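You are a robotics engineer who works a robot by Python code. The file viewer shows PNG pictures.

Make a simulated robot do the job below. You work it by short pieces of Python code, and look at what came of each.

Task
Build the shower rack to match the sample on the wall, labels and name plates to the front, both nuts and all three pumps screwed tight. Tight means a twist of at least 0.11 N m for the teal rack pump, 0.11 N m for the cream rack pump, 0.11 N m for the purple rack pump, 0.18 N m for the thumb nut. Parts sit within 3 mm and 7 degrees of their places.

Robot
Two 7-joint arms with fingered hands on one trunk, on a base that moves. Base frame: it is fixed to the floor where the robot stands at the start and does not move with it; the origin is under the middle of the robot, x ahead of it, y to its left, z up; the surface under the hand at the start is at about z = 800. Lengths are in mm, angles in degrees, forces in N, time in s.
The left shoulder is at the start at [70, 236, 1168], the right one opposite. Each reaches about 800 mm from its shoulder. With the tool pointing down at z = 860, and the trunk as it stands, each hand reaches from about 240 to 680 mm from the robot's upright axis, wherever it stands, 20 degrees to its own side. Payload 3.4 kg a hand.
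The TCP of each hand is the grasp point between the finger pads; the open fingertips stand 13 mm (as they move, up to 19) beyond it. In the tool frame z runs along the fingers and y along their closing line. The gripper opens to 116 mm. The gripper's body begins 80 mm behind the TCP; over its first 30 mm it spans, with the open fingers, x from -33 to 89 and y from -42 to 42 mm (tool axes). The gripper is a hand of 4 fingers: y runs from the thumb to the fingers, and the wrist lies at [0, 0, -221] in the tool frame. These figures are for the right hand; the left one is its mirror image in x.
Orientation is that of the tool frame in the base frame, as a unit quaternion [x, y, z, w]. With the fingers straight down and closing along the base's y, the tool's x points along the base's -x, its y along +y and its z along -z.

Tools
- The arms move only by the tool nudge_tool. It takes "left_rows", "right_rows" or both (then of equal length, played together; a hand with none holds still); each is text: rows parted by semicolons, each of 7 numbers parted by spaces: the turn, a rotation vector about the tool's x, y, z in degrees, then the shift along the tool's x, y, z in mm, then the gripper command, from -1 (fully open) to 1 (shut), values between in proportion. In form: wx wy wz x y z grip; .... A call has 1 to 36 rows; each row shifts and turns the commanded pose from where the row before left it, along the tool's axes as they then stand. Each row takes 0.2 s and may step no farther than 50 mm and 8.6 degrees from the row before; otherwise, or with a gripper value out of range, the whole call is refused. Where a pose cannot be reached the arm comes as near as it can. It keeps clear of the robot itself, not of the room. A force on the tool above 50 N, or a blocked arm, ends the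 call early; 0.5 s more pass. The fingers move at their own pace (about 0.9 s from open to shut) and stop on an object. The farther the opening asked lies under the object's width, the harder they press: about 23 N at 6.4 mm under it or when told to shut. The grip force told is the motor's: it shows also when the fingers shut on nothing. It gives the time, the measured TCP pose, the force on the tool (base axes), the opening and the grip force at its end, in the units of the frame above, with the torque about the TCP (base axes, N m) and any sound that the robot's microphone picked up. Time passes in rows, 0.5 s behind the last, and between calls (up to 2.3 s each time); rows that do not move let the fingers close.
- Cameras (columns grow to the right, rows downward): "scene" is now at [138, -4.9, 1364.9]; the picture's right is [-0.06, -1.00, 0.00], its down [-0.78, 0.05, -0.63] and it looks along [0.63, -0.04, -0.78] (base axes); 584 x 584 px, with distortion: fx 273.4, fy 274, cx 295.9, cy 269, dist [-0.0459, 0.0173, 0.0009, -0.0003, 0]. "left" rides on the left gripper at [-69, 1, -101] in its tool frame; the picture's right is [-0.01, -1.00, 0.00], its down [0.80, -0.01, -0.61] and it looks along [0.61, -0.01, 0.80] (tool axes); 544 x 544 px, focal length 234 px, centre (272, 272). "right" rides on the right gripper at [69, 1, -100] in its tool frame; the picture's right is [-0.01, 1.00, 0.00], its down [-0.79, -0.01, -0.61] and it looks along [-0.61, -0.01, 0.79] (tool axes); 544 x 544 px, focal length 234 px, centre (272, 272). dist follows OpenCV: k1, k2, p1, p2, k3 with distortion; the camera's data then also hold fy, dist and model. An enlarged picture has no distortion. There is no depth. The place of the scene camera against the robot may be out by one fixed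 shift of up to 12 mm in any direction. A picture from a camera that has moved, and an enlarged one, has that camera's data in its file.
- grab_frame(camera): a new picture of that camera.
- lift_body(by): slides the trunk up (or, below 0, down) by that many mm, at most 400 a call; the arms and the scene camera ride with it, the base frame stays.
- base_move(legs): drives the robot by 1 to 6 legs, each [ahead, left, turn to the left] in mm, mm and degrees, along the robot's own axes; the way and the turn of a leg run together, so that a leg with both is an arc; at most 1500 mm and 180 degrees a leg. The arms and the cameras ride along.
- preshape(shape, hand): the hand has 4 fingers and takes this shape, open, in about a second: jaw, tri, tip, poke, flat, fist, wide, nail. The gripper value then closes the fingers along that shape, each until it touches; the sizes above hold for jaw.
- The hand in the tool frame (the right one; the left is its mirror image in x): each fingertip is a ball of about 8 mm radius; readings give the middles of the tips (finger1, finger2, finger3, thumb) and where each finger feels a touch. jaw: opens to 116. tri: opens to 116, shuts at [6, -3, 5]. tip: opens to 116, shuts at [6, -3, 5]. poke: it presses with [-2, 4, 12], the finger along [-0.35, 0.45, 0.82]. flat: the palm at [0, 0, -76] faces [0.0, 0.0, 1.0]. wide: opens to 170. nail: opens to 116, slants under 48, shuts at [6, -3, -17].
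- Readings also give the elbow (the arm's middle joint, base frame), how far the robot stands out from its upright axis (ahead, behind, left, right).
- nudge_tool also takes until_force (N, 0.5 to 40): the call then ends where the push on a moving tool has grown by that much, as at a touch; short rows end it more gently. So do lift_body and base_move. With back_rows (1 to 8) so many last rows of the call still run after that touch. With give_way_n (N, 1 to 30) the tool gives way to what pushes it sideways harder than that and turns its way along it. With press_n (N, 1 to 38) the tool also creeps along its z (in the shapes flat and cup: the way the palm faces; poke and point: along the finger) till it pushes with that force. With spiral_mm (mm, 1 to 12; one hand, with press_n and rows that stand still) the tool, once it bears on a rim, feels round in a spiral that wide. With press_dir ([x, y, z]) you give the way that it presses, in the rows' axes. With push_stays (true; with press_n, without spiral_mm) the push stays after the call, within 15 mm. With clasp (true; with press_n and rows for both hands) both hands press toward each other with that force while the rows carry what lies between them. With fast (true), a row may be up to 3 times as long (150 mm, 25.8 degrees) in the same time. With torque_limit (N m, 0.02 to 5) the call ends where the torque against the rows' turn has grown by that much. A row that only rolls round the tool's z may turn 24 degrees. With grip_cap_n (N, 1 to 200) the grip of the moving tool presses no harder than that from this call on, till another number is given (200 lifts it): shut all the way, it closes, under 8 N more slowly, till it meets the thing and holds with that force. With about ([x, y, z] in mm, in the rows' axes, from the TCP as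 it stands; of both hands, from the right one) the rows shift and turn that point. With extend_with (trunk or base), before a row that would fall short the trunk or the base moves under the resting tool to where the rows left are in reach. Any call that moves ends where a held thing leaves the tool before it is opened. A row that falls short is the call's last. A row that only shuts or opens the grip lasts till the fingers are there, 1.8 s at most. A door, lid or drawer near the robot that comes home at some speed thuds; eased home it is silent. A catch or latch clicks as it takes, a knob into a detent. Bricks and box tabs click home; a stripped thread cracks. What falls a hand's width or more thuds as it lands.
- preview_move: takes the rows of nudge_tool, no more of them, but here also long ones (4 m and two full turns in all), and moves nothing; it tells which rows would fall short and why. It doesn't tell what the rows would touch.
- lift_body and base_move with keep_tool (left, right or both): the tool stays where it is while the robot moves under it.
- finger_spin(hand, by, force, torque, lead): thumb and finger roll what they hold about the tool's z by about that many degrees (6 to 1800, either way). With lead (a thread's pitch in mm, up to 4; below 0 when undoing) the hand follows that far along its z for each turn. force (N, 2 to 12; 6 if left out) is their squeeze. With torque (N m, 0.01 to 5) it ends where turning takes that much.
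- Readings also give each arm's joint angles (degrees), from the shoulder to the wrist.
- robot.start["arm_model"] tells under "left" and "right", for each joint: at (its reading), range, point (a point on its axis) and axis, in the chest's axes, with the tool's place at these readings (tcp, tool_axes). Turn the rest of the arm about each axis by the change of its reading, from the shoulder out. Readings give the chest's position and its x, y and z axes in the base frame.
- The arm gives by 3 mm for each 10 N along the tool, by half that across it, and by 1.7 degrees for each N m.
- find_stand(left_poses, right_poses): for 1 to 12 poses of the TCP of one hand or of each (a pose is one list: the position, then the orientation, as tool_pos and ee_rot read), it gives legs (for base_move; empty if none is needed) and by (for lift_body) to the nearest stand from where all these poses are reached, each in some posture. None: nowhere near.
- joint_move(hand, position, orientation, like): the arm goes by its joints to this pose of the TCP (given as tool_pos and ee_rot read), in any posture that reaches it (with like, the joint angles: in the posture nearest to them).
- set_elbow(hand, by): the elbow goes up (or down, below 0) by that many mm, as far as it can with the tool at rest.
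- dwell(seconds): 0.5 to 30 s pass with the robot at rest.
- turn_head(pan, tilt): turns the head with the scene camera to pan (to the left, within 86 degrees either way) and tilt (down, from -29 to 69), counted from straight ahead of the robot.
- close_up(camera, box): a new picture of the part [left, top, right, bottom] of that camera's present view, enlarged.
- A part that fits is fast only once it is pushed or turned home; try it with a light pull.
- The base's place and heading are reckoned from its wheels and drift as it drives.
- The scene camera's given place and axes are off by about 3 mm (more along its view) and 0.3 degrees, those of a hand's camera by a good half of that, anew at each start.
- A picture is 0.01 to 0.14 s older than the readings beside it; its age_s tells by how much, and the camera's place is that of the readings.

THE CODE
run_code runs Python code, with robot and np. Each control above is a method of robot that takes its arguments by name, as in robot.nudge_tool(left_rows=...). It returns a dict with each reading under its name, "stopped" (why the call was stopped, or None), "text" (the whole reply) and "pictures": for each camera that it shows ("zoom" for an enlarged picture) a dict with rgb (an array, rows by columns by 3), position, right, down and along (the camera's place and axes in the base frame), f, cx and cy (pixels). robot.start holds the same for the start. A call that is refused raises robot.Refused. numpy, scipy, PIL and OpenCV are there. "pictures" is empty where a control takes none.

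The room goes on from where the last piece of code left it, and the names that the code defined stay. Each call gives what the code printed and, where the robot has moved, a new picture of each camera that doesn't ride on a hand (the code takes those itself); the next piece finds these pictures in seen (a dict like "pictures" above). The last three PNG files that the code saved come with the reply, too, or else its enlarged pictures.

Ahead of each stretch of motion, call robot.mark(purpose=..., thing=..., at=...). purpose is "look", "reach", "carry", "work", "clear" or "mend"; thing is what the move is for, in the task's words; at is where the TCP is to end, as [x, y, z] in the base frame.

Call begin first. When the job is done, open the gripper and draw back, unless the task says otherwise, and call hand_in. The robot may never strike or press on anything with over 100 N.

Request:
begin()

```text
The code runs in /workdir/runs/start0.
t: 0.0
left_tool_pos: [501.3, 227.0, 1143.8]
left_ee_rot: [0.0, 1.0, -0.001, 0.0]
left_force: [-0.1, 0.3, 0.4]
left_moment: [0.02, 0.01, -0.02]
left_grip_width: 115.9
left_finger_force: 0.1
left_shape: jaw
left_fingertips: [[-18.7, 65.7, 5.2], [19.2, 65.2, 5.1], [19.1, -66.2, 5.4], [-19.1, -65.7, 5.4]]
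left_joint angles: [105.1, 41.8, -75.7, 82.8, -81.0, 115.3, -45.5]
left_elbow: [282.3, 401.0, 1233.7]
right_tool_pos: [532.5, -199.3, 1104.0]
right_ee_rot: [0.001, 1.0, 0.0, -0.001]
right_force: [-0.4, 0.2, 1.0]
right_moment: [-0.01, 0.0, 0.02]
right_grip_width: 115.9
right_finger_force: 0.0
right_shape: jaw
right_fingertips: [[19.4, 66.1, 6.1], [-19.3, 65.9, 4.4], [-19.0, -66.2, 4.3], [19.0, -66.4, 5.4]]
right_joint angles: [94.5, 34.3, -67.3, 77.3, -92.0, 115.3, 133.3]
right_elbow: [308.4, -368.2, 1197.6]
trunk travel left (down, up): [-675.0, 265.0]
robot x, y, heading: [0.9, -1.2, 0.1]
stands out: [597.0, 263.0, 469.0, 443.0]
chest position: [3.5, 0.1, 1168.4]
chest axes: [[1.0, 0.0, -0.0033], [0.0, 1.0, -0.0001], [0.0033, 0.0001, 1.0]]
head pan, tilt: [-3.5, 50.9]
at 0 s; pictures: scene
```

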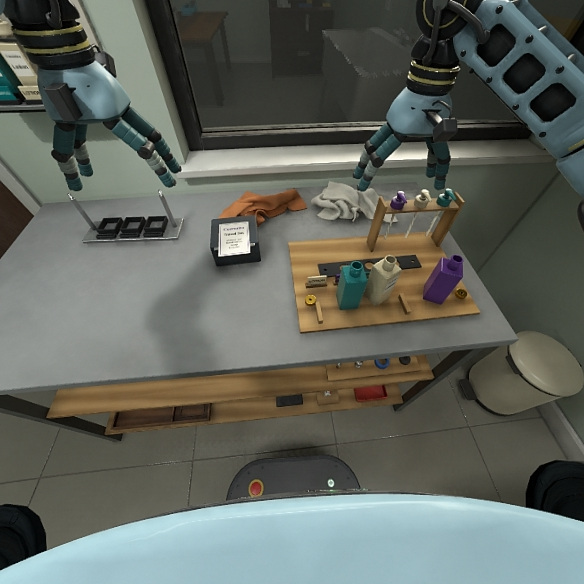

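```python
print(robot.start.keys())
print(robot.start['text'][:200] if 'text' in robot.start else '')
p=robot.start['pictures']['scene']
print({k:(v if k!='rgb' else v.shape) for k,v in p.items()})
from PIL import Image
def save(pic,name,scale=1):
    im=Image.fromarray(pic['rgb'] if isinstance(pic,dict) else pic)
    if scale!=1: im=im.resize((int(im.width*scale),int(im.height*scale)),Image.LANCZOS)
    im.save(name)
r=robot.close_up(camera='scene',box=[280,165,490,345]); save(r['pictures']['zoom'],'a.png')
print({k:(v if k!='rgb' else v.shape) for k,v in r['pictures']['zoom'].items()})
r=robot.close_up(camera='scene',box=[60,165,200,265]); save(r['pictures']['zoom'],'b.png')
r=robot.close_up(camera='scene',box=[195,200,275,280]); save(r['pictures']['zoom'],'c.png')
print(robot.start['arm_model'])
```

```text
dict_keys(['stopped', 'text', 't', 'left_tool_pos', 'left_ee_rot', 'left_force', 'left_moment', 'left_grip_width', 'left_finger_force', 'left_shape', 'left_fingertips', 'left_joint angles', 'left_elbow', 'right_tool_pos', 'right_ee_rot', 'right_force', 'right_moment', 'right_grip_width', 'right_finger_force', 'right_shape', 'right_fingertips', 'right_joint angles', 'right_elbow', 'trunk travel left (down, up)', 'robot x, y, heading', 'stands out', 'chest position', 'chest axes', 'head pan, tilt', 'pictures', 'arm_model'])
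t: 0.0
left_tool_pos: [501.3, 227.0, 1143.8]
left_ee_rot: [0.0, 1.0, -0.001, 0.0]
left_force: [-0.1, 0.3, 0.4]
left_moment: [0.02, 0.01, -0.02]
left_grip_width: 115.9
left_finger_force: 0.1
left_shape
{'position': array([ 138. ,   -4.9, 1364.9]), 'right': array([-6.020e-02, -9.982e-01,  3.000e-04]), 'down': array([-0.777 ,  0.0467, -0.6277]), 'along': array([ 0.6266, -0.0381, -0.7784]), 'f': 273.4, 'cx': 295.9, 'cy': 269.0, 'fy': 274.0, 'dist': array([-0.0459,  0.0173,  0.0009, -0.0003,  0.    ]), 'model': 'radial', 'age_s': 0.025, 'rgb': (584, 584, 3)}
{'position': array([ 138. ,   -4.9, 1364.9]), 'right': array([-6.020e-02, -9.982e-01,  3.000e-04]), 'down': array([-0.777 ,  0.0467, -0.6277]), 'along': array([ 0.6266, -0.0381, -0.7784]), 'f': 742.4, 'cx': 43.5, 'cy': 331.6, 'age_s': 0.025, 'rgb': (584, 584, 3)}
{'left': {'at': [105.13, 41.75, -75.7, 82.83, -81.03, 115.26, -45.47], 'range': [[-66.0, 170.0], [-23.0, 147.0], [-147.0, 147.0], [2.0, 144.0], [-164.0, 164.0], [-115.0, 115.0], [-172.0, 172.0]], 'point': [[66.2, 169.0, 0.3], [66.2, 235.9, 0.3], [125.2, 290.6, 16.5], [278.9, 397.3, 66.0], [359.8, 357.3, 111.9], [492.4, 226.4, 200.7], [492.7, 226.4, 145.7]], 'axis': [[0.0, -1.0, -0.0001], [-0.2642, -0.0001, 0.9645], [-0.7195, -0.6659, -0.1972], [0.4147, -0.1842, -0.8911], [-0.6426, 0.6341, -0.4301], [0.7011, 0.713, 0.0038], [-0.0054, -0.0001, 1.0]], 'slides': [False, False, False, False, False, False, False], 'tcp': [493.6, 226.4, -20.7], 'tool_axes': [[-1.0, -0.0003, -0.0054], [-0.0003, 1.0, 0.0001], [0.0054, 0.0001, -1.0]]}, 'right': {'at': [94.47, 34.28, -67.34, 77.33, -92.0, 115.3, 133.34], 'range': [[-66.0, 170.0], [-23.0, 147.0], [-147.0, 147.0], [2.0, 144.0], [-164.0, 164.0], [-115.0, 115.0], [-172.0, 172.0]], 'point': [[66.2, -169.3, 0.3], [66.2, -236.2, 0.3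], [133.7, -282.5, 5.8], [305.4, -368.4, 30.8], [389.0, -328.8, 71.8], [524.3, -200.8, 160.7], [524.6, -200.7, 105.7]], 'axis': [[0.0, -1.0, -0.0001], [0.0811, 0.0001, -0.9967], [0.8235, -0.5633, 0.067], [-0.2912, -0.3184, 0.9021], [0.6557, 0.6202, 0.4306], [-0.686, 0.7276, -0.0034], [0.005, 0.0, -1.0]], 'slides': [False, False, False, False, False, False, False], 'tcp': [525.4, -200.7, -60.7], 'tool_axes': [[-1.0, 0.0004, -0.005], [0.0004, 1.0, 0.0], [0.005, 0.0, -1.0]]}}
at 0 s; pictures: a.png, b.png, c.png
```

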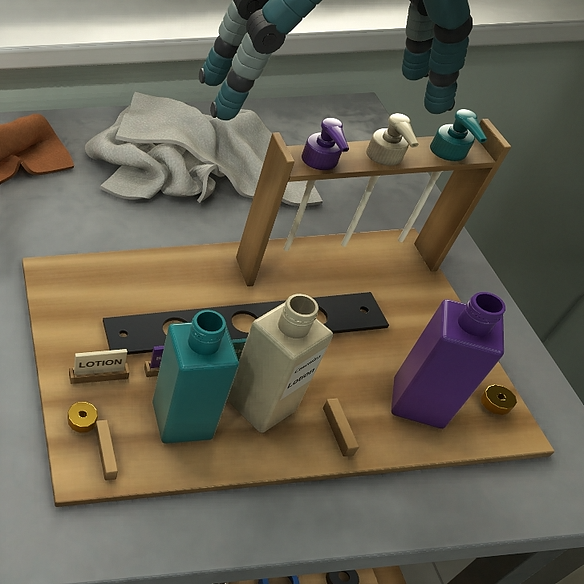

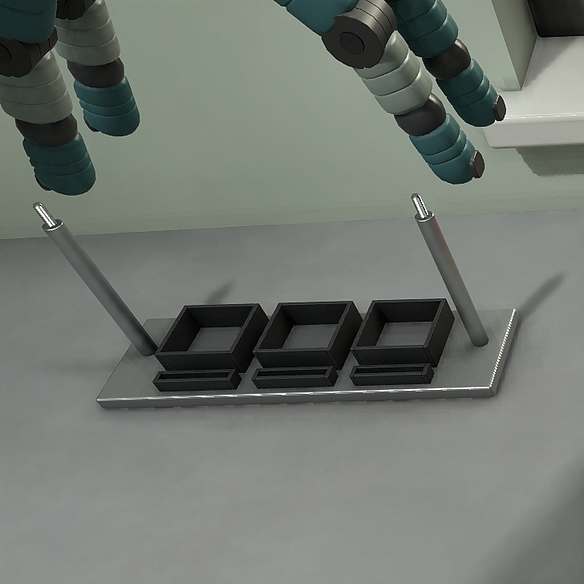

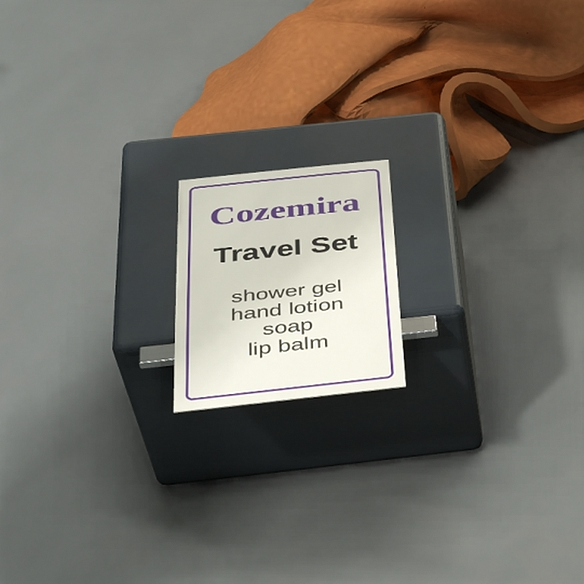

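```python
S0=robot.grab_frame(camera='scene')['pictures']['scene']
Z={}
Z['board0']=robot.close_up(camera='scene',box=[295,235,395,335])['pictures']['zoom']
Z['board1']=robot.close_up(camera='scene',box=[385,235,485,335])['pictures']['zoom']
Z['pumps0']=robot.close_up(camera='scene',box=[365,165,465,265])['pictures']['zoom']
Z['base0']=robot.close_up(camera='scene',box=[65,160,195,290])['pictures']['zoom']
Z['L0']=robot.grab_frame(camera='left')['pictures']['left']
Z['R0']=robot.grab_frame(camera='right')['pictures']['right']
robot.mark(purpose='look',thing='sample on the wall',at=[501,227,1144])
r=robot.turn_head(pan=35,tilt=25)
print(r['text'])
save(Z['L0'],'a.png',1.5);save(Z['R0'],'b.png',1.5);save(Z['board0'],'c.png',1.5)
```

```text
t: 1.4
left_tool_pos: [501.2, 227.3, 1143.7]
left_ee_rot: [0.0, 1.0, -0.001, 0.0]
left_force: [0.0, -0.1, 0.7]
left_moment: [0.02, -0.02, -0.04]
left_grip_width: 115.9
left_finger_force: 0.0
left_shape: jaw
left_fingertips: [[-18.7, 65.7, 5.2], [19.2, 65.2, 5.1], [19.1, -66.2, 5.4], [-19.1, -65.7, 5.4]]
left_joint angles: [105.1, 41.8, -75.7, 82.8, -81.0, 115.3, -45.5]
left_elbow: [282.3, 401.0, 1233.7]
right_tool_pos: [532.3, -199.0, 1103.7]
right_ee_rot: [0.001, 1.0, 0.0, -0.002]
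right_force: [-0.3, -0.2, 0.6]
right_moment: [0.03, -0.01, -0.01]
right_grip_width: 115.9
right_finger_force: 0.0
right_shape: jaw
right_fingertips: [[19.4, 66.1, 6.1], [-19.3, 65.9, 4.4], [-19.0, -66.2, 4.3], [19.0, -66.4, 5.4]]
right_joint angles: [94.4, 34.3, -67.3, 77.3, -92.0, 115.3, 133.4]
right_elbow: [308.4, -368.2, 1197.6]
trunk travel left (down, up): [-675.0, 265.0]
robot x, y, heading: [0.9, -1.2, 0.1]
stands out: [597.0, 263.0, 469.0, 443.0]
chest position: [3.5, 0.2, 1168.4]
chest axes: [[1.0, 0.0, -0.0033], [0.0, 1.0, -0.0001], [0.0033, 0.0001, 1.0]]
head pan, tilt: [35.1, 25.1]
at 1 s; pictures: scene, a.png, b.png, c.png
```

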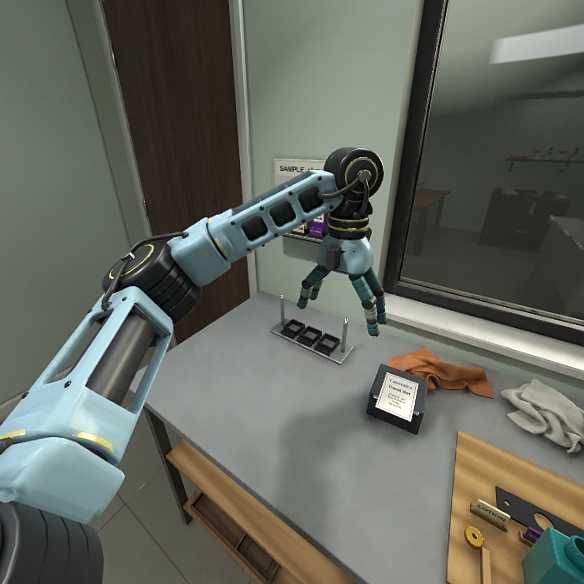

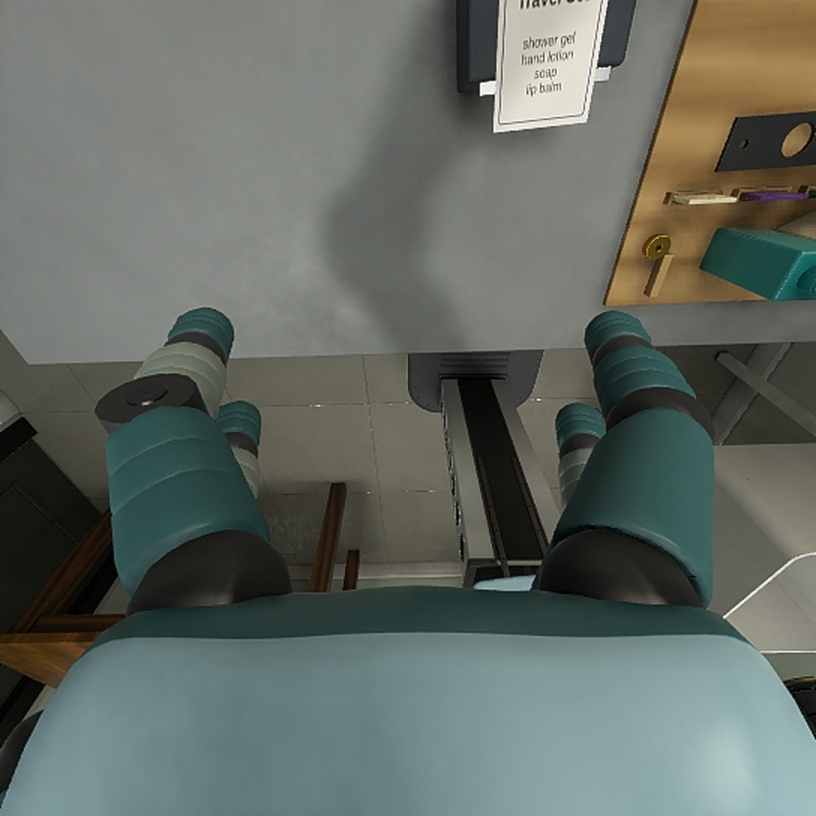

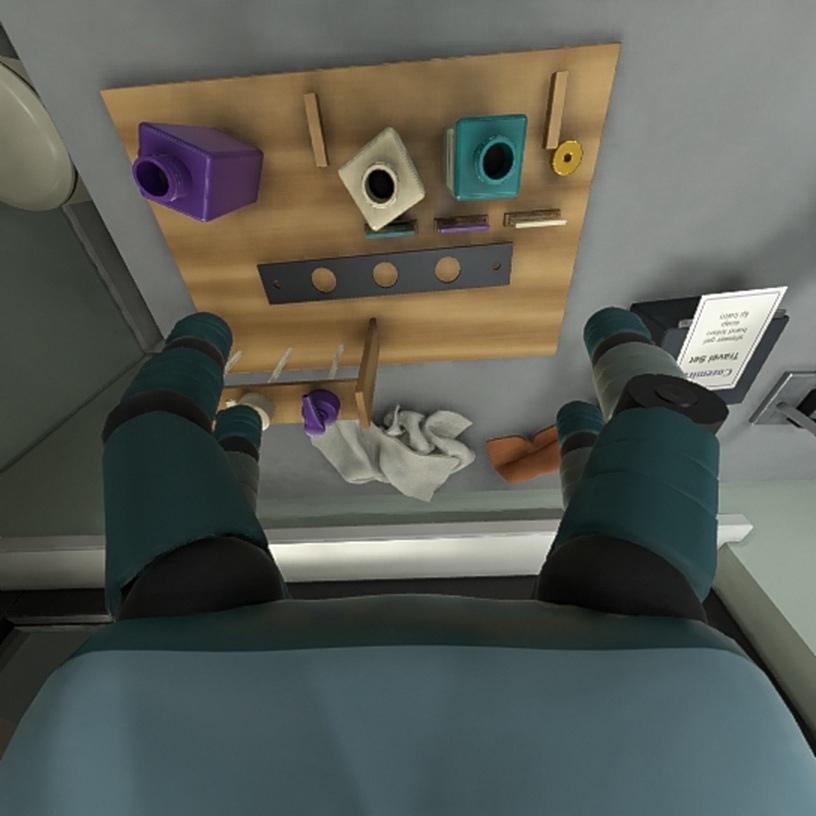

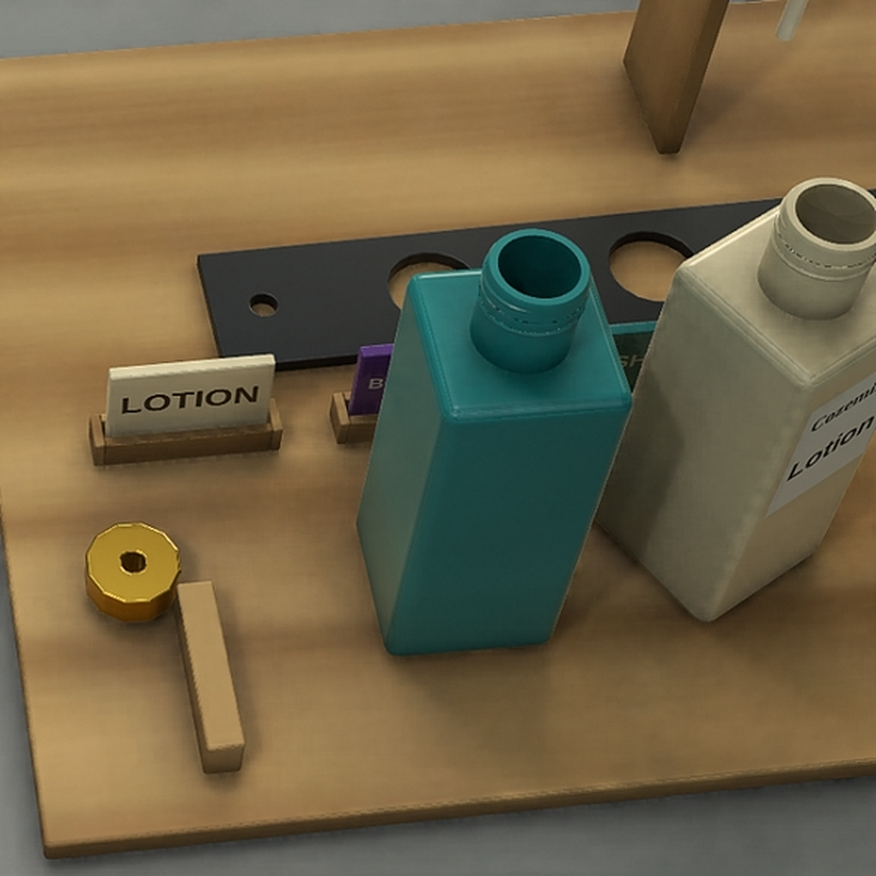

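```python
import cv2
from scipy.spatial.transform import Rotation as Rot
def ray(p,u,v):
    x=(u-p['cx'])/p['f']; y=(v-p['cy'])/p.get('fy',p['f'])
    if 'dist' in p and p['dist'] is not None:
        K=np.array([[p['f'],0,p['cx']],[0,p.get('fy',p['f']),p['cy']],[0,0,1.]])
        x,y=cv2.undistortPoints(np.array([[[u,v]]],float),K,np.array(p['dist'],float))[0,0]
    d=np.array(p['right'])*x+np.array(p['down'])*y+np.array(p['along'])
    return np.array(p['position'],float),d/np.linalg.norm(d)
def onz(p,u,v,z):
    o,d=ray(p,u,v); return o+d*(z-o[2])/d[2]
def proj(p,X):
    d=np.array(X,float)-p['position']
    M=np.array([p['right'],p['down'],p['along']]).T
    c=np.linalg.solve(M,d); x,y=c[0]/c[2],c[1]/c[2]
    if 'dist' in p and p['dist'] is not None:
        k1,k2,p1,p2,k3=p['dist']; r2=x*x+y*y; s=1+k1*r2+k2*r2*r2+k3*r2**3
        x,y=x*s+2*p1*x*y+p2*(r2+2*x*x), y*s+p1*(r2+2*y*y)+2*p2*x*y
    return np.array([p['cx']+p['f']*x,p['cy']+p.get('fy',p['f'])*y])
def tri(*obs):
    A=np.zeros((3,3));b=np.zeros(3);rs=[]
    for p,u,v in obs:
        o,d=ray(p,u,v);M=np.eye(3)-np.outer(d,d);A+=M;b+=M@o;rs.append((o,M))
    X=np.linalg.solve(A,b)
    return X,[round(float(np.linalg.norm(M@(X-o))),2) for o,M in rs]
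np.set_printoptions(precision=1,suppress=True)
S1=seen['scene']
print(S1['position'])
for n,(u,v) in dict(rackFL=(83,242),rackFR=(178,239),rackBR=(184,218),boardFL=(300,332),boardFR=(480,314),boardBL=(289,242),tableFR=(516,341),tableFL=(0,392),tableBL=(42,203),card=(235,260)).items():
    print(n,onz(S0,u,v,800))
r=robot.close_up(camera='scene',box=[260,145,370,255]); save(r['pictures']['zoom'],'a.png',1.5)
Z['base1']=robot.close_up(camera='scene',box=[262,280,362,380])['pictures']['zoom'];save(Z['base1'],'b.png',1.5)
save(Z['board1'],'c.png',1.5)
```

```text
[ 138.9   59.4 1407.7]
rackFL [733.1 589.1 800. ]
rackFR [726.5 306.4 800. ]
rackBR [820.  307.5 800. ]
boardFL [411.4 -30.8 800. ]
boardFR [ 429.5 -462.6  800. ]
boardBL [693.6 -18.7 800. ]
tableFR [ 357.6 -511.9  800. ]
tableFL [315.5 574.4 800. ]
tableBL [934.2 815.3 800. ]
card [634.2 131.7 800. ]
at 1 s; pictures: a.png, b.png, c.png
```

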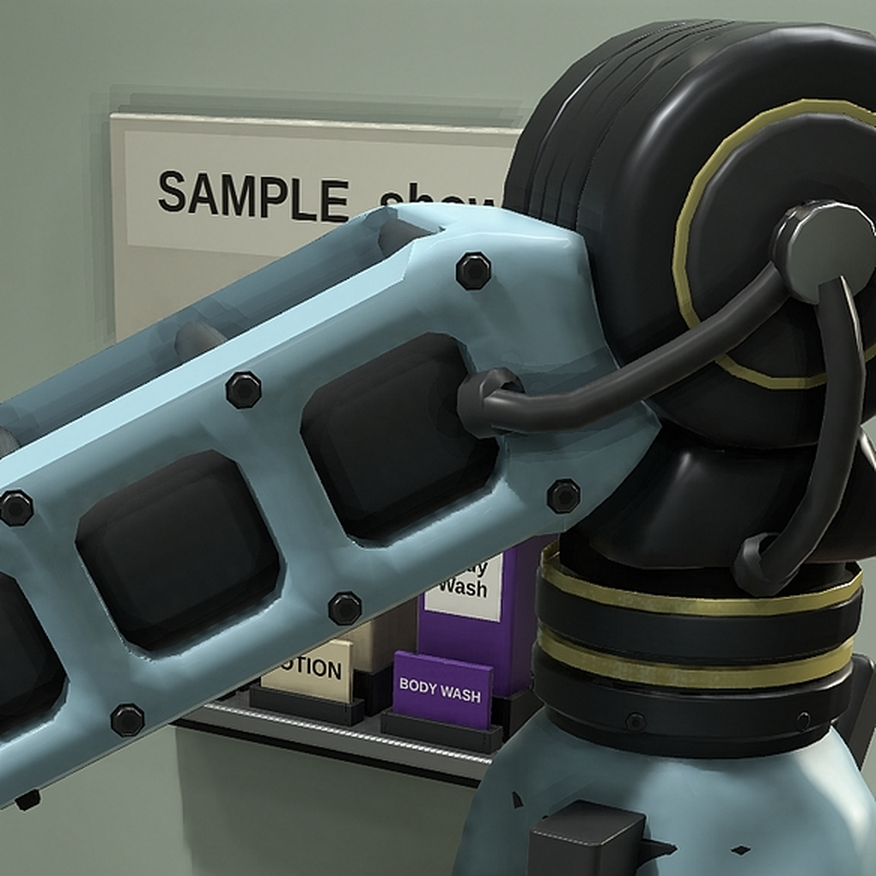

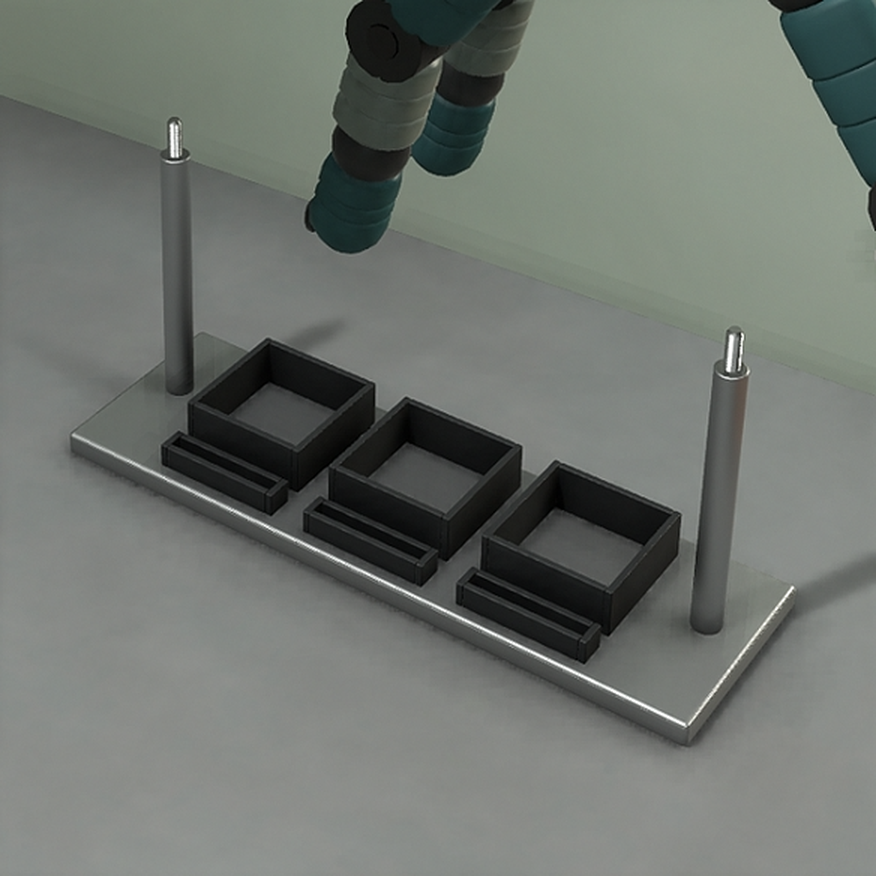

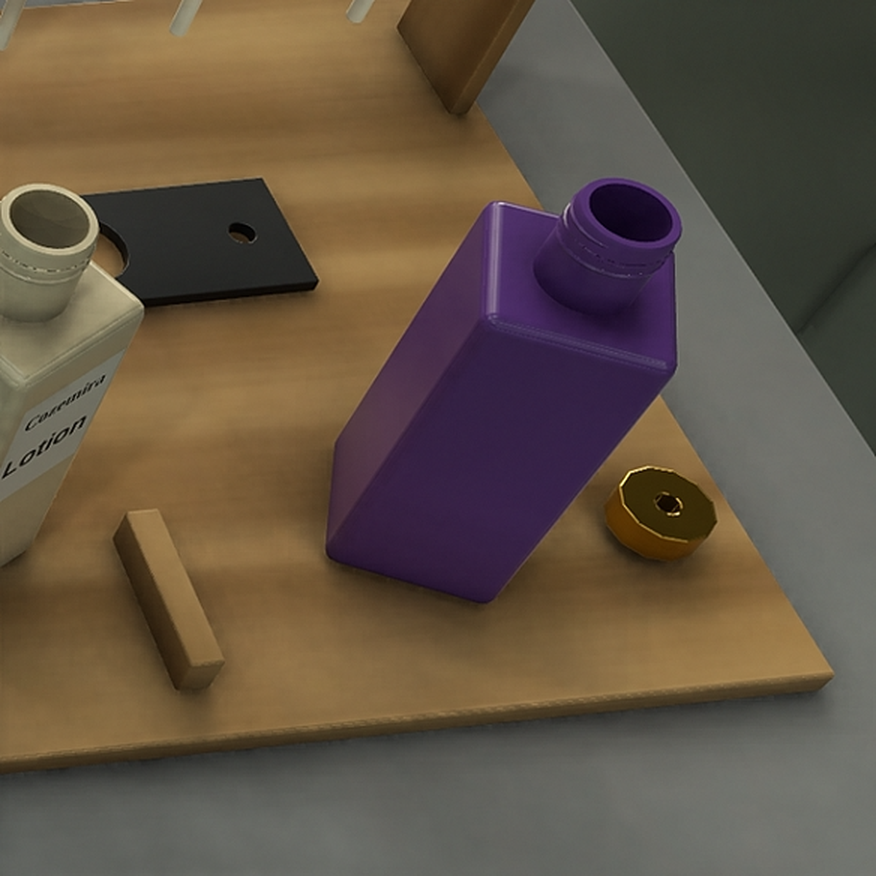

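```python
R0=Z['R0'];L0=Z['L0'];B0=Z['board0'];B1=Z['board1']
def s(p,u,v,k=1.5): return (p,(u+.5)/k-.5,(v+.5)/k-.5)
print('boardFL',tri(s(B0,47,848),s(R0,620,43),s(L0,604,303)))
print('boardFR',tri(s(B1,833,675),s(R0,102,91)))
print('nutL',tri(s(B0,133,561),s(R0,567,157),s(L0,656,246)))
print('teal top',tri(s(B0,535,265),s(R0,498,161)))
print('cream top',tri(s(B0,833,213),s(R0,380,185)))
print('purple top',tri(s(B1,627,212),s(R0,153,180)))
print('plate holeL',tri(s(B0,263,305),s(R0,497,265),s(L0,744,144)))
print('plate holeR',tri(s(B1,241,233),s(R0,277,284)))
save(Z['base0'],'a.png',1.5)
Z['R0a']=robot.close_up(camera='right',box=[200,20,420,240])['pictures']['zoom'];save(Z['R0a'],'b.png',1.5)
Z['R0b']=robot.close_up(camera='right',box=[60,20,280,240])['pictures']['zoom'];save(Z['R0b'],'c.png',1.5)
```

```text
boardFL (array([406.1, -29.4, 803.2]), [3.41, 4.21, 3.33])
boardFR (array([ 426.8, -455.2,  812.4]), [0.08, 0.08])
nutL (array([479.5, -57.3, 818.8]), [4.75, 3.91, 3.62])
teal top (array([ 473.6, -145.9,  950.3]), [1.06, 1.06])
cream top (array([ 484.6, -217.1,  951.3]), [0.64, 0.64])
purple top (array([ 480.4, -356.7,  949. ]), [0.2, 0.2])
plate holeL (array([ 572.3, -105.7,  812.2]), [3.28, 2.62, 2.13])
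plate holeR (array([ 585.2, -343.3,  819.9]), [0.9, 0.9])
at 1 s; pictures: a.png, b.png, c.png
```

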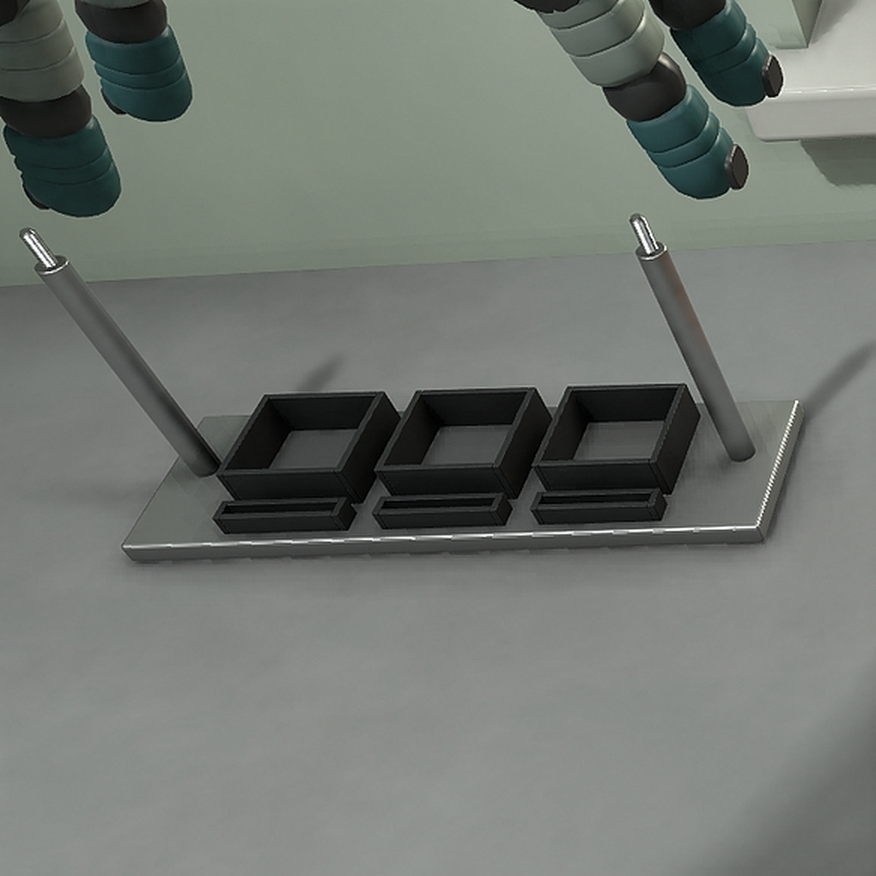

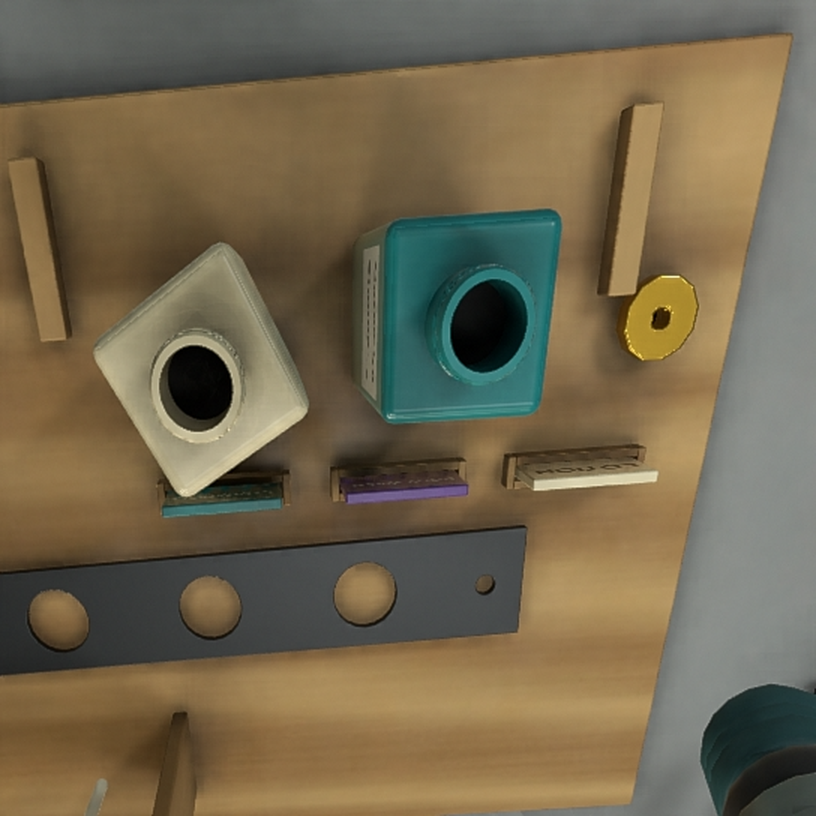

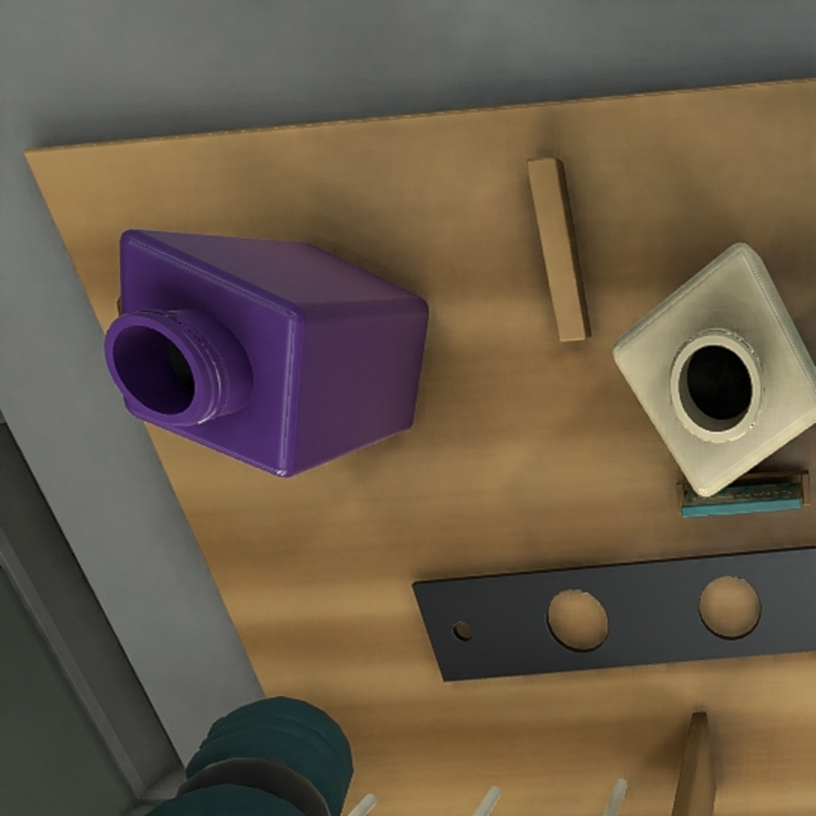

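```python
def onx(p,u,v,x):
    o,d=ray(p,u,v); return o+d*(x-o[0])/d[0]
for n,(u,v) in dict(shelf1L=(48,417),shelf1R=(434,378),shelf2L=(104,434),shelf2R=(402,402),legFR=(398,410),legFL=(118,440),basefront=(295,455),baseL=(228,490),baseR=(361,487)).items():
    print(n,[onz(S0,u,v,z).round() for z in (0,150,300,450)])
q=[0,1,0,0]
for pos in ([775,330,950],[775,450,1000],[775,570,950]):
    print(pos,robot.find_stand(left_poses=[pos+q])['text'])
    print(pos,robot.find_stand(right_poses=[pos+q])['text'])
r=robot.close_up(camera='scene',box=[130,390,330,584]); save(r['pictures']['zoom'],'a.png',1.5)
r=robot.close_up(camera='left',box=[250,210,390,400]); save(r['pictures']['zoom'],'b.png',1.5)
save(S0['rgb'][330:520,0:584],'c.png',2.5)
```

```text
shelf1L [array([ 443., 1108.,    0.]), array([409., 986., 150.]), array([376., 864., 300.]), array([342., 741., 450.])]
shelf1R [array([ 511., -708.,    0.]), array([ 470., -631.,  150.]), array([ 429., -554.,  300.]), array([ 388., -476.,  450.])]
shelf2L [array([361., 826.,   0.]), array([336., 734., 150.]), array([312., 643., 300.]), array([287., 552., 450.])]
shelf2R [array([ 415., -518.,    0.]), array([ 384., -461.,  150.]), array([ 354., -405.,  300.]), array([ 323., -349.,  450.])]
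legFR [array([ 382., -489.,    0.]), array([ 355., -436.,  150.]), array([ 329., -383.,  300.]), array([ 302., -330.,  450.])]
legFL [array([335., 756.,   0.]), array([313., 672., 150.]), array([291., 589., 300.]), array([270., 505., 450.])]
basefront [array([240.,  -8.,   0.]), array([229.,  -8., 150.]), array([218.,  -7., 300.]), array([207.,  -7., 450.])]
baseL [array([139., 262.,   0.]), array([139., 233., 150.]), array([139., 204., 300.]), array([139., 174., 450.])]
baseR [array([ 117., -263.,    0.]), array([ 119., -234.,  150.]), array([ 121., -206.,  300.]), array([ 124., -178.,  450.])]
[775, 330, 950] legs: [[75.0, 225.0, 0.0], [0.0, 0.0, -60.0]]
by: 0.0
[775, 330, 950] legs: [[75.0, 225.0, 0.0], [0.0, 0.0, 90.0]]
by: 0.0
[775, 450, 1000] legs: [[75.0, 225.0, 0.0], [0.0, 0.0, -60.0]]
by: 0.0
[775, 450, 1000] legs: [[450.0, 1050.0, 0.0]]
by: 0.0
[775, 570, 950] legs: [[75.0, 225.0, 0.0], [0.0, 0.0, -30.0]]
by: 0.0
[775, 570, 950] legs: [[375.0, 1050.0, 0.0]]
by: 0.0
at 1 s; pictures: scene, a.png, b.png, c.png
```

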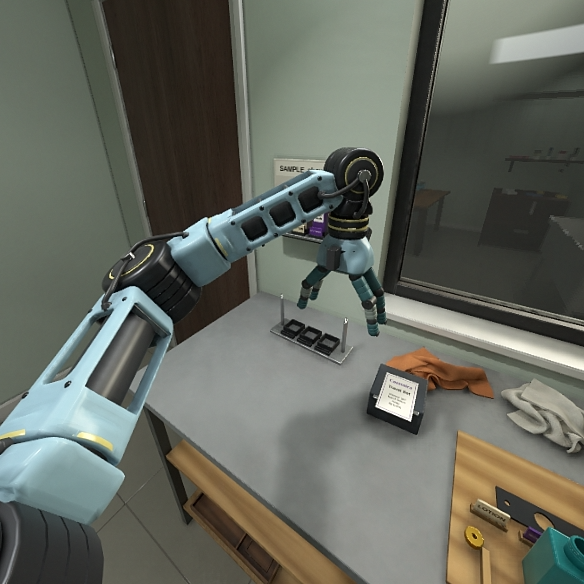

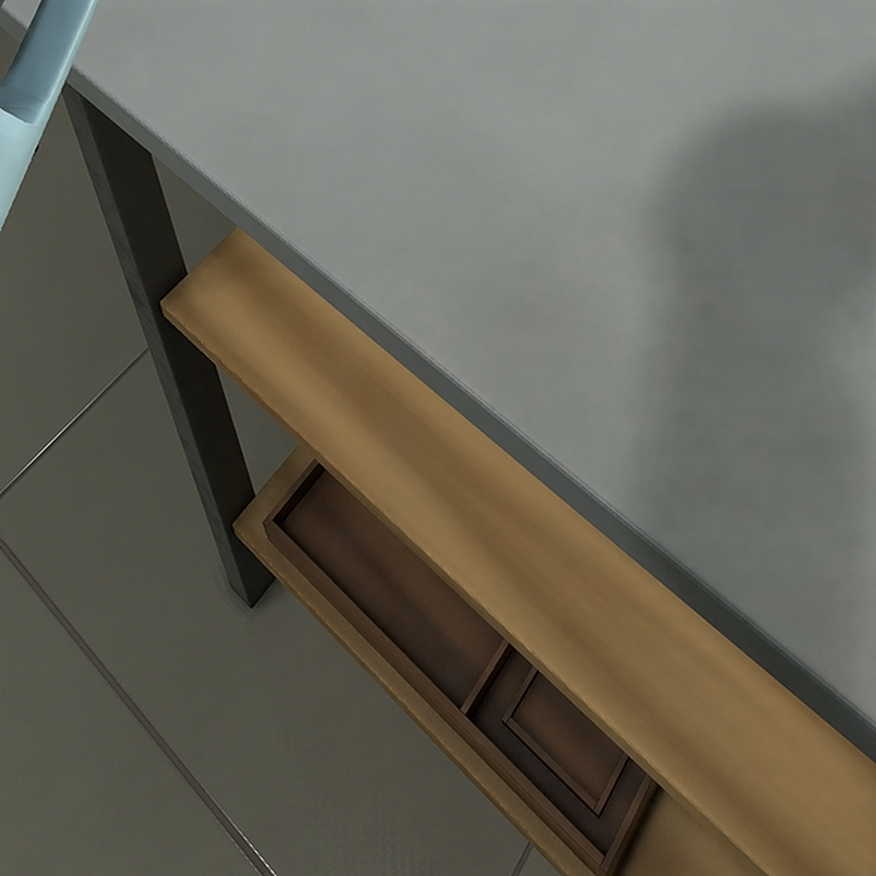

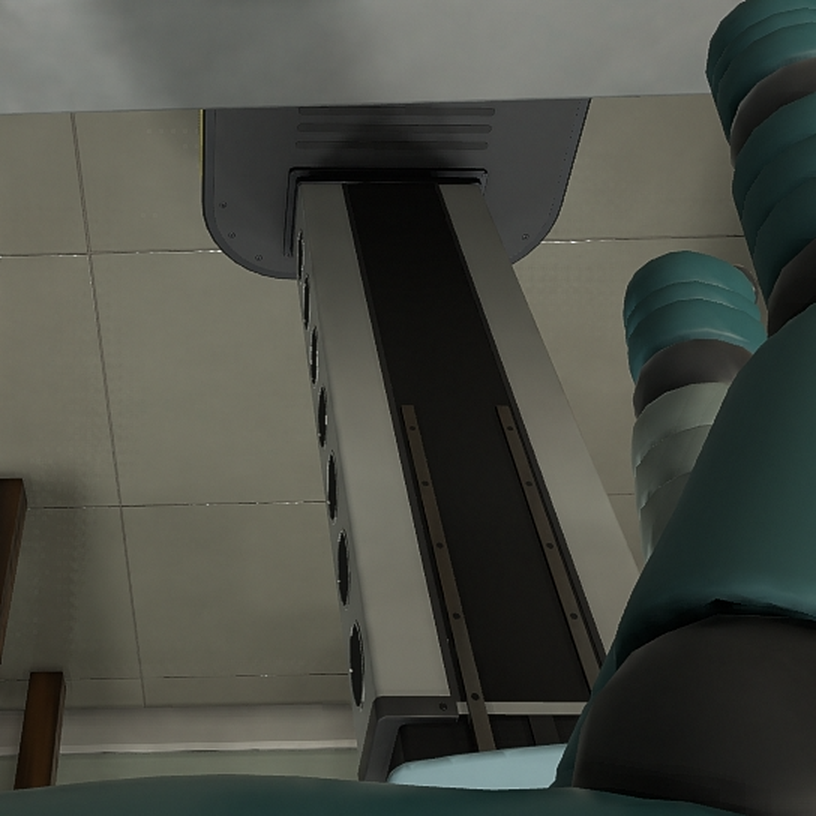

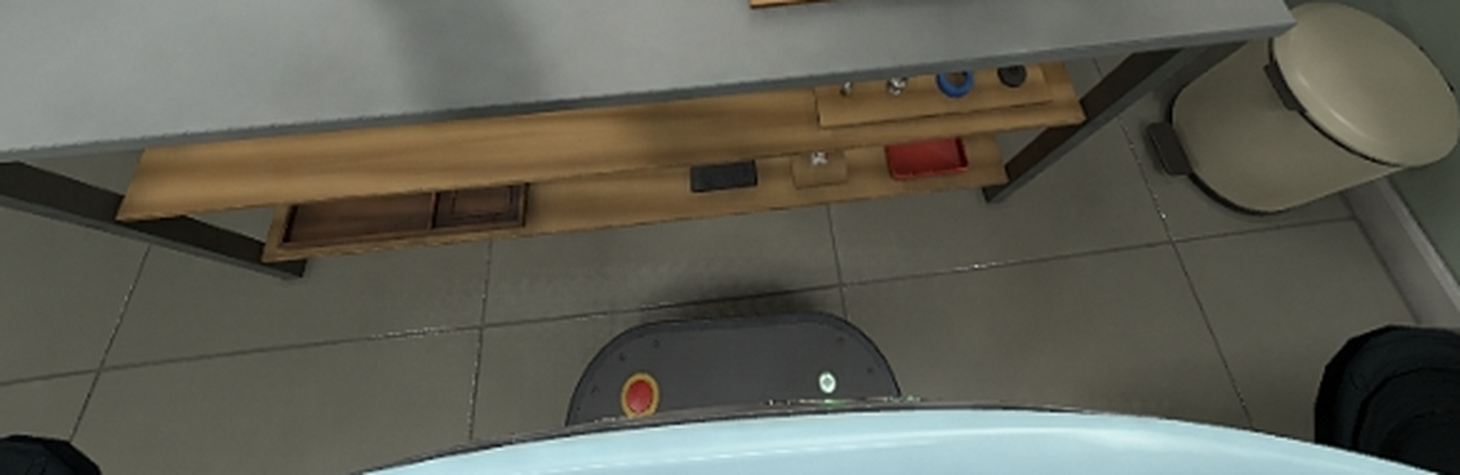

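```python
Lz=robot.close_up(camera='left',box=[250,210,390,400])['pictures']['zoom']
for z in (150,200,250,300):
    print(z,[onz(*s(Lz,u,v),z).round() for u,v in [(205,115),(204,200),(225,255),(285,277),(590,100),(565,200),(520,258)]])
    print('   S0',[onz(S0,(u+.5)/2.5-.5,330+(v+.5)/2.5-.5,z).round() for u,v in [(568,420),(585,365),(620,332),(660,321),(740,316),(815,313),(855,330),(885,360),(900,395)]])
AM=robot.start['arm_model']
def fk(q,hand='left',full=False):
    m=AM[hand]; T=np.eye(4); pts=[]
    for i in range(7):
        a=np.array(m['axis'][i]);a=a/np.linalg.norm(a);p=np.array(m['point'][i])
        pts.append(T[:3,:3]@p+T[:3,3])
        R=Rot.from_rotvec(a*np.radians(q[i]-m['at'][i])).as_matrix()
        Ti=np.eye(4);Ti[:3,:3]=R;Ti[:3,3]=p-R@p;T=T@Ti
    P=T[:3,:3]@np.array(m['tcp'])+T[:3,3]; R=T[:3,:3]@np.array(m['tool_axes']).T
    return (P,R,pts) if full else (P,R)
print(fk(AM['left']['at'],full=True))
```

```text
150 [array([-29., 219., 150.]), array([-154.,  219.,  150.]), array([-244.,  189.,  150.]), array([-281.,  105.,  150.]), array([  -4., -250.,  150.]), array([-150., -253.,  150.]), array([-245., -213.,  150.])]
   S0 [array([118., 235., 150.]), array([179., 216., 150.]), array([216., 168., 150.]), array([226., 109., 150.]), array([225., -10., 150.]), array([ 222., -122.,  150.]), array([ 197., -178.,  150.]), array([ 159., -216.,  150.]), array([ 117., -229.,  150.])]
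200 [array([ -1., 219., 200.]), array([-121.,  219.,  200.]), array([-206.,  191.,  200.]), array([-242.,  111.,  200.]), array([  23., -228.,  200.]), array([-117., -231.,  200.]), array([-207., -193.,  200.])]
   S0 [array([119., 225., 200.]), array([177., 207., 200.]), array([213., 161., 200.]), array([222., 104., 200.]), array([222., -10., 200.]), array([ 219., -117.,  200.]), array([ 195., -171.,  200.]), array([ 158., -207.,  200.]), array([ 118., -220.,  200.])]
250 [array([ 26., 220., 250.]), array([-88., 220., 250.]), array([-169.,  193.,  250.]), array([-203.,  117.,  250.]), array([  49., -206.,  250.]), array([ -84., -209.,  250.]), array([-170., -173.,  250.])]
   S0 [array([120., 215., 250.]), array([175., 198., 250.]), array([209., 153., 250.]), array([219., 100., 250.]), array([218., -10., 250.]), array([ 215., -112.,  250.]), array([ 192., -164.,  250.]), array([ 157., -198.,  250.]), array([ 119., -211.,  250.])]
300 [array([ 53., 220., 300.]), array([-55., 220., 300.]), array([-132.,  195.,  300.]), array([-164.,  122.,  300.]), array([  75., -184.,  300.]), array([ -51., -187.,  300.]), array([-133., -153.,  300.])]
   S0 [array([120., 205., 300.]), array([174., 189., 300.]), array([206., 146., 300.]), array([215.,  95., 300.]), array([215.,  -9., 300.]), array([ 212., -108.,  300.]), array([ 190., -157.,  300.]), array([ 156., -190.,  300.]), array([ 120., -202.,  300.])]
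(array([493.6, 226.4, -20.7]), array([[-1., -0.,  0.],
       [-0.,  1.,  0.],
       [-0.,  0., -1.]]), [array([ 66.2, 169. ,   0.3]), array([ 66.2, 235.9,   0.3]), array([125.2, 290.6,  16.5]), array([278.9, 397.3,  66. ]), array([359.8, 357.3, 111.9]), array([492.4, 226.4, 200.7]), array([492.7, 226.4, 145.7])])
at 1 s; pictures: 027_zoom.png
```

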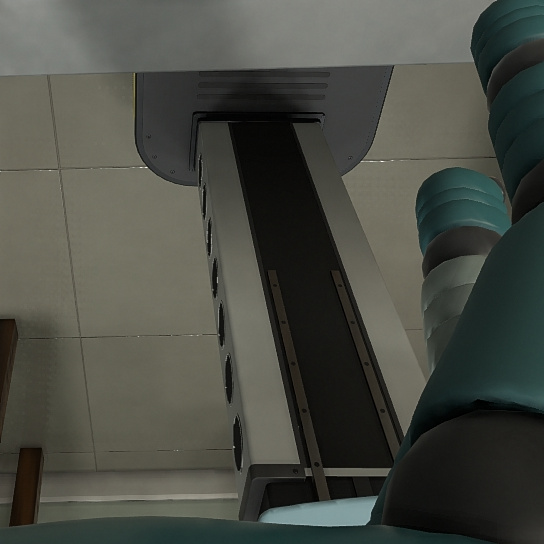

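```python
def zoom(cam,box,key=None,fn=None,k=1.5):
    p=robot.close_up(camera=cam,box=[int(round(b)) for b in box])['pictures']['zoom']
    if key: Z[key]=p
    if fn: save(p,fn,k)
    return p
zoom('right',[220,70,360,210],'R0c','a.png',2)
zoom('right',[300,70,410,180],'R0d','b.png',2)
zoom('right',[130,200,260,330],'R0e','c.png',1.5)
```

```text
at 1 s; pictures: a.png, b.png, c.png
```

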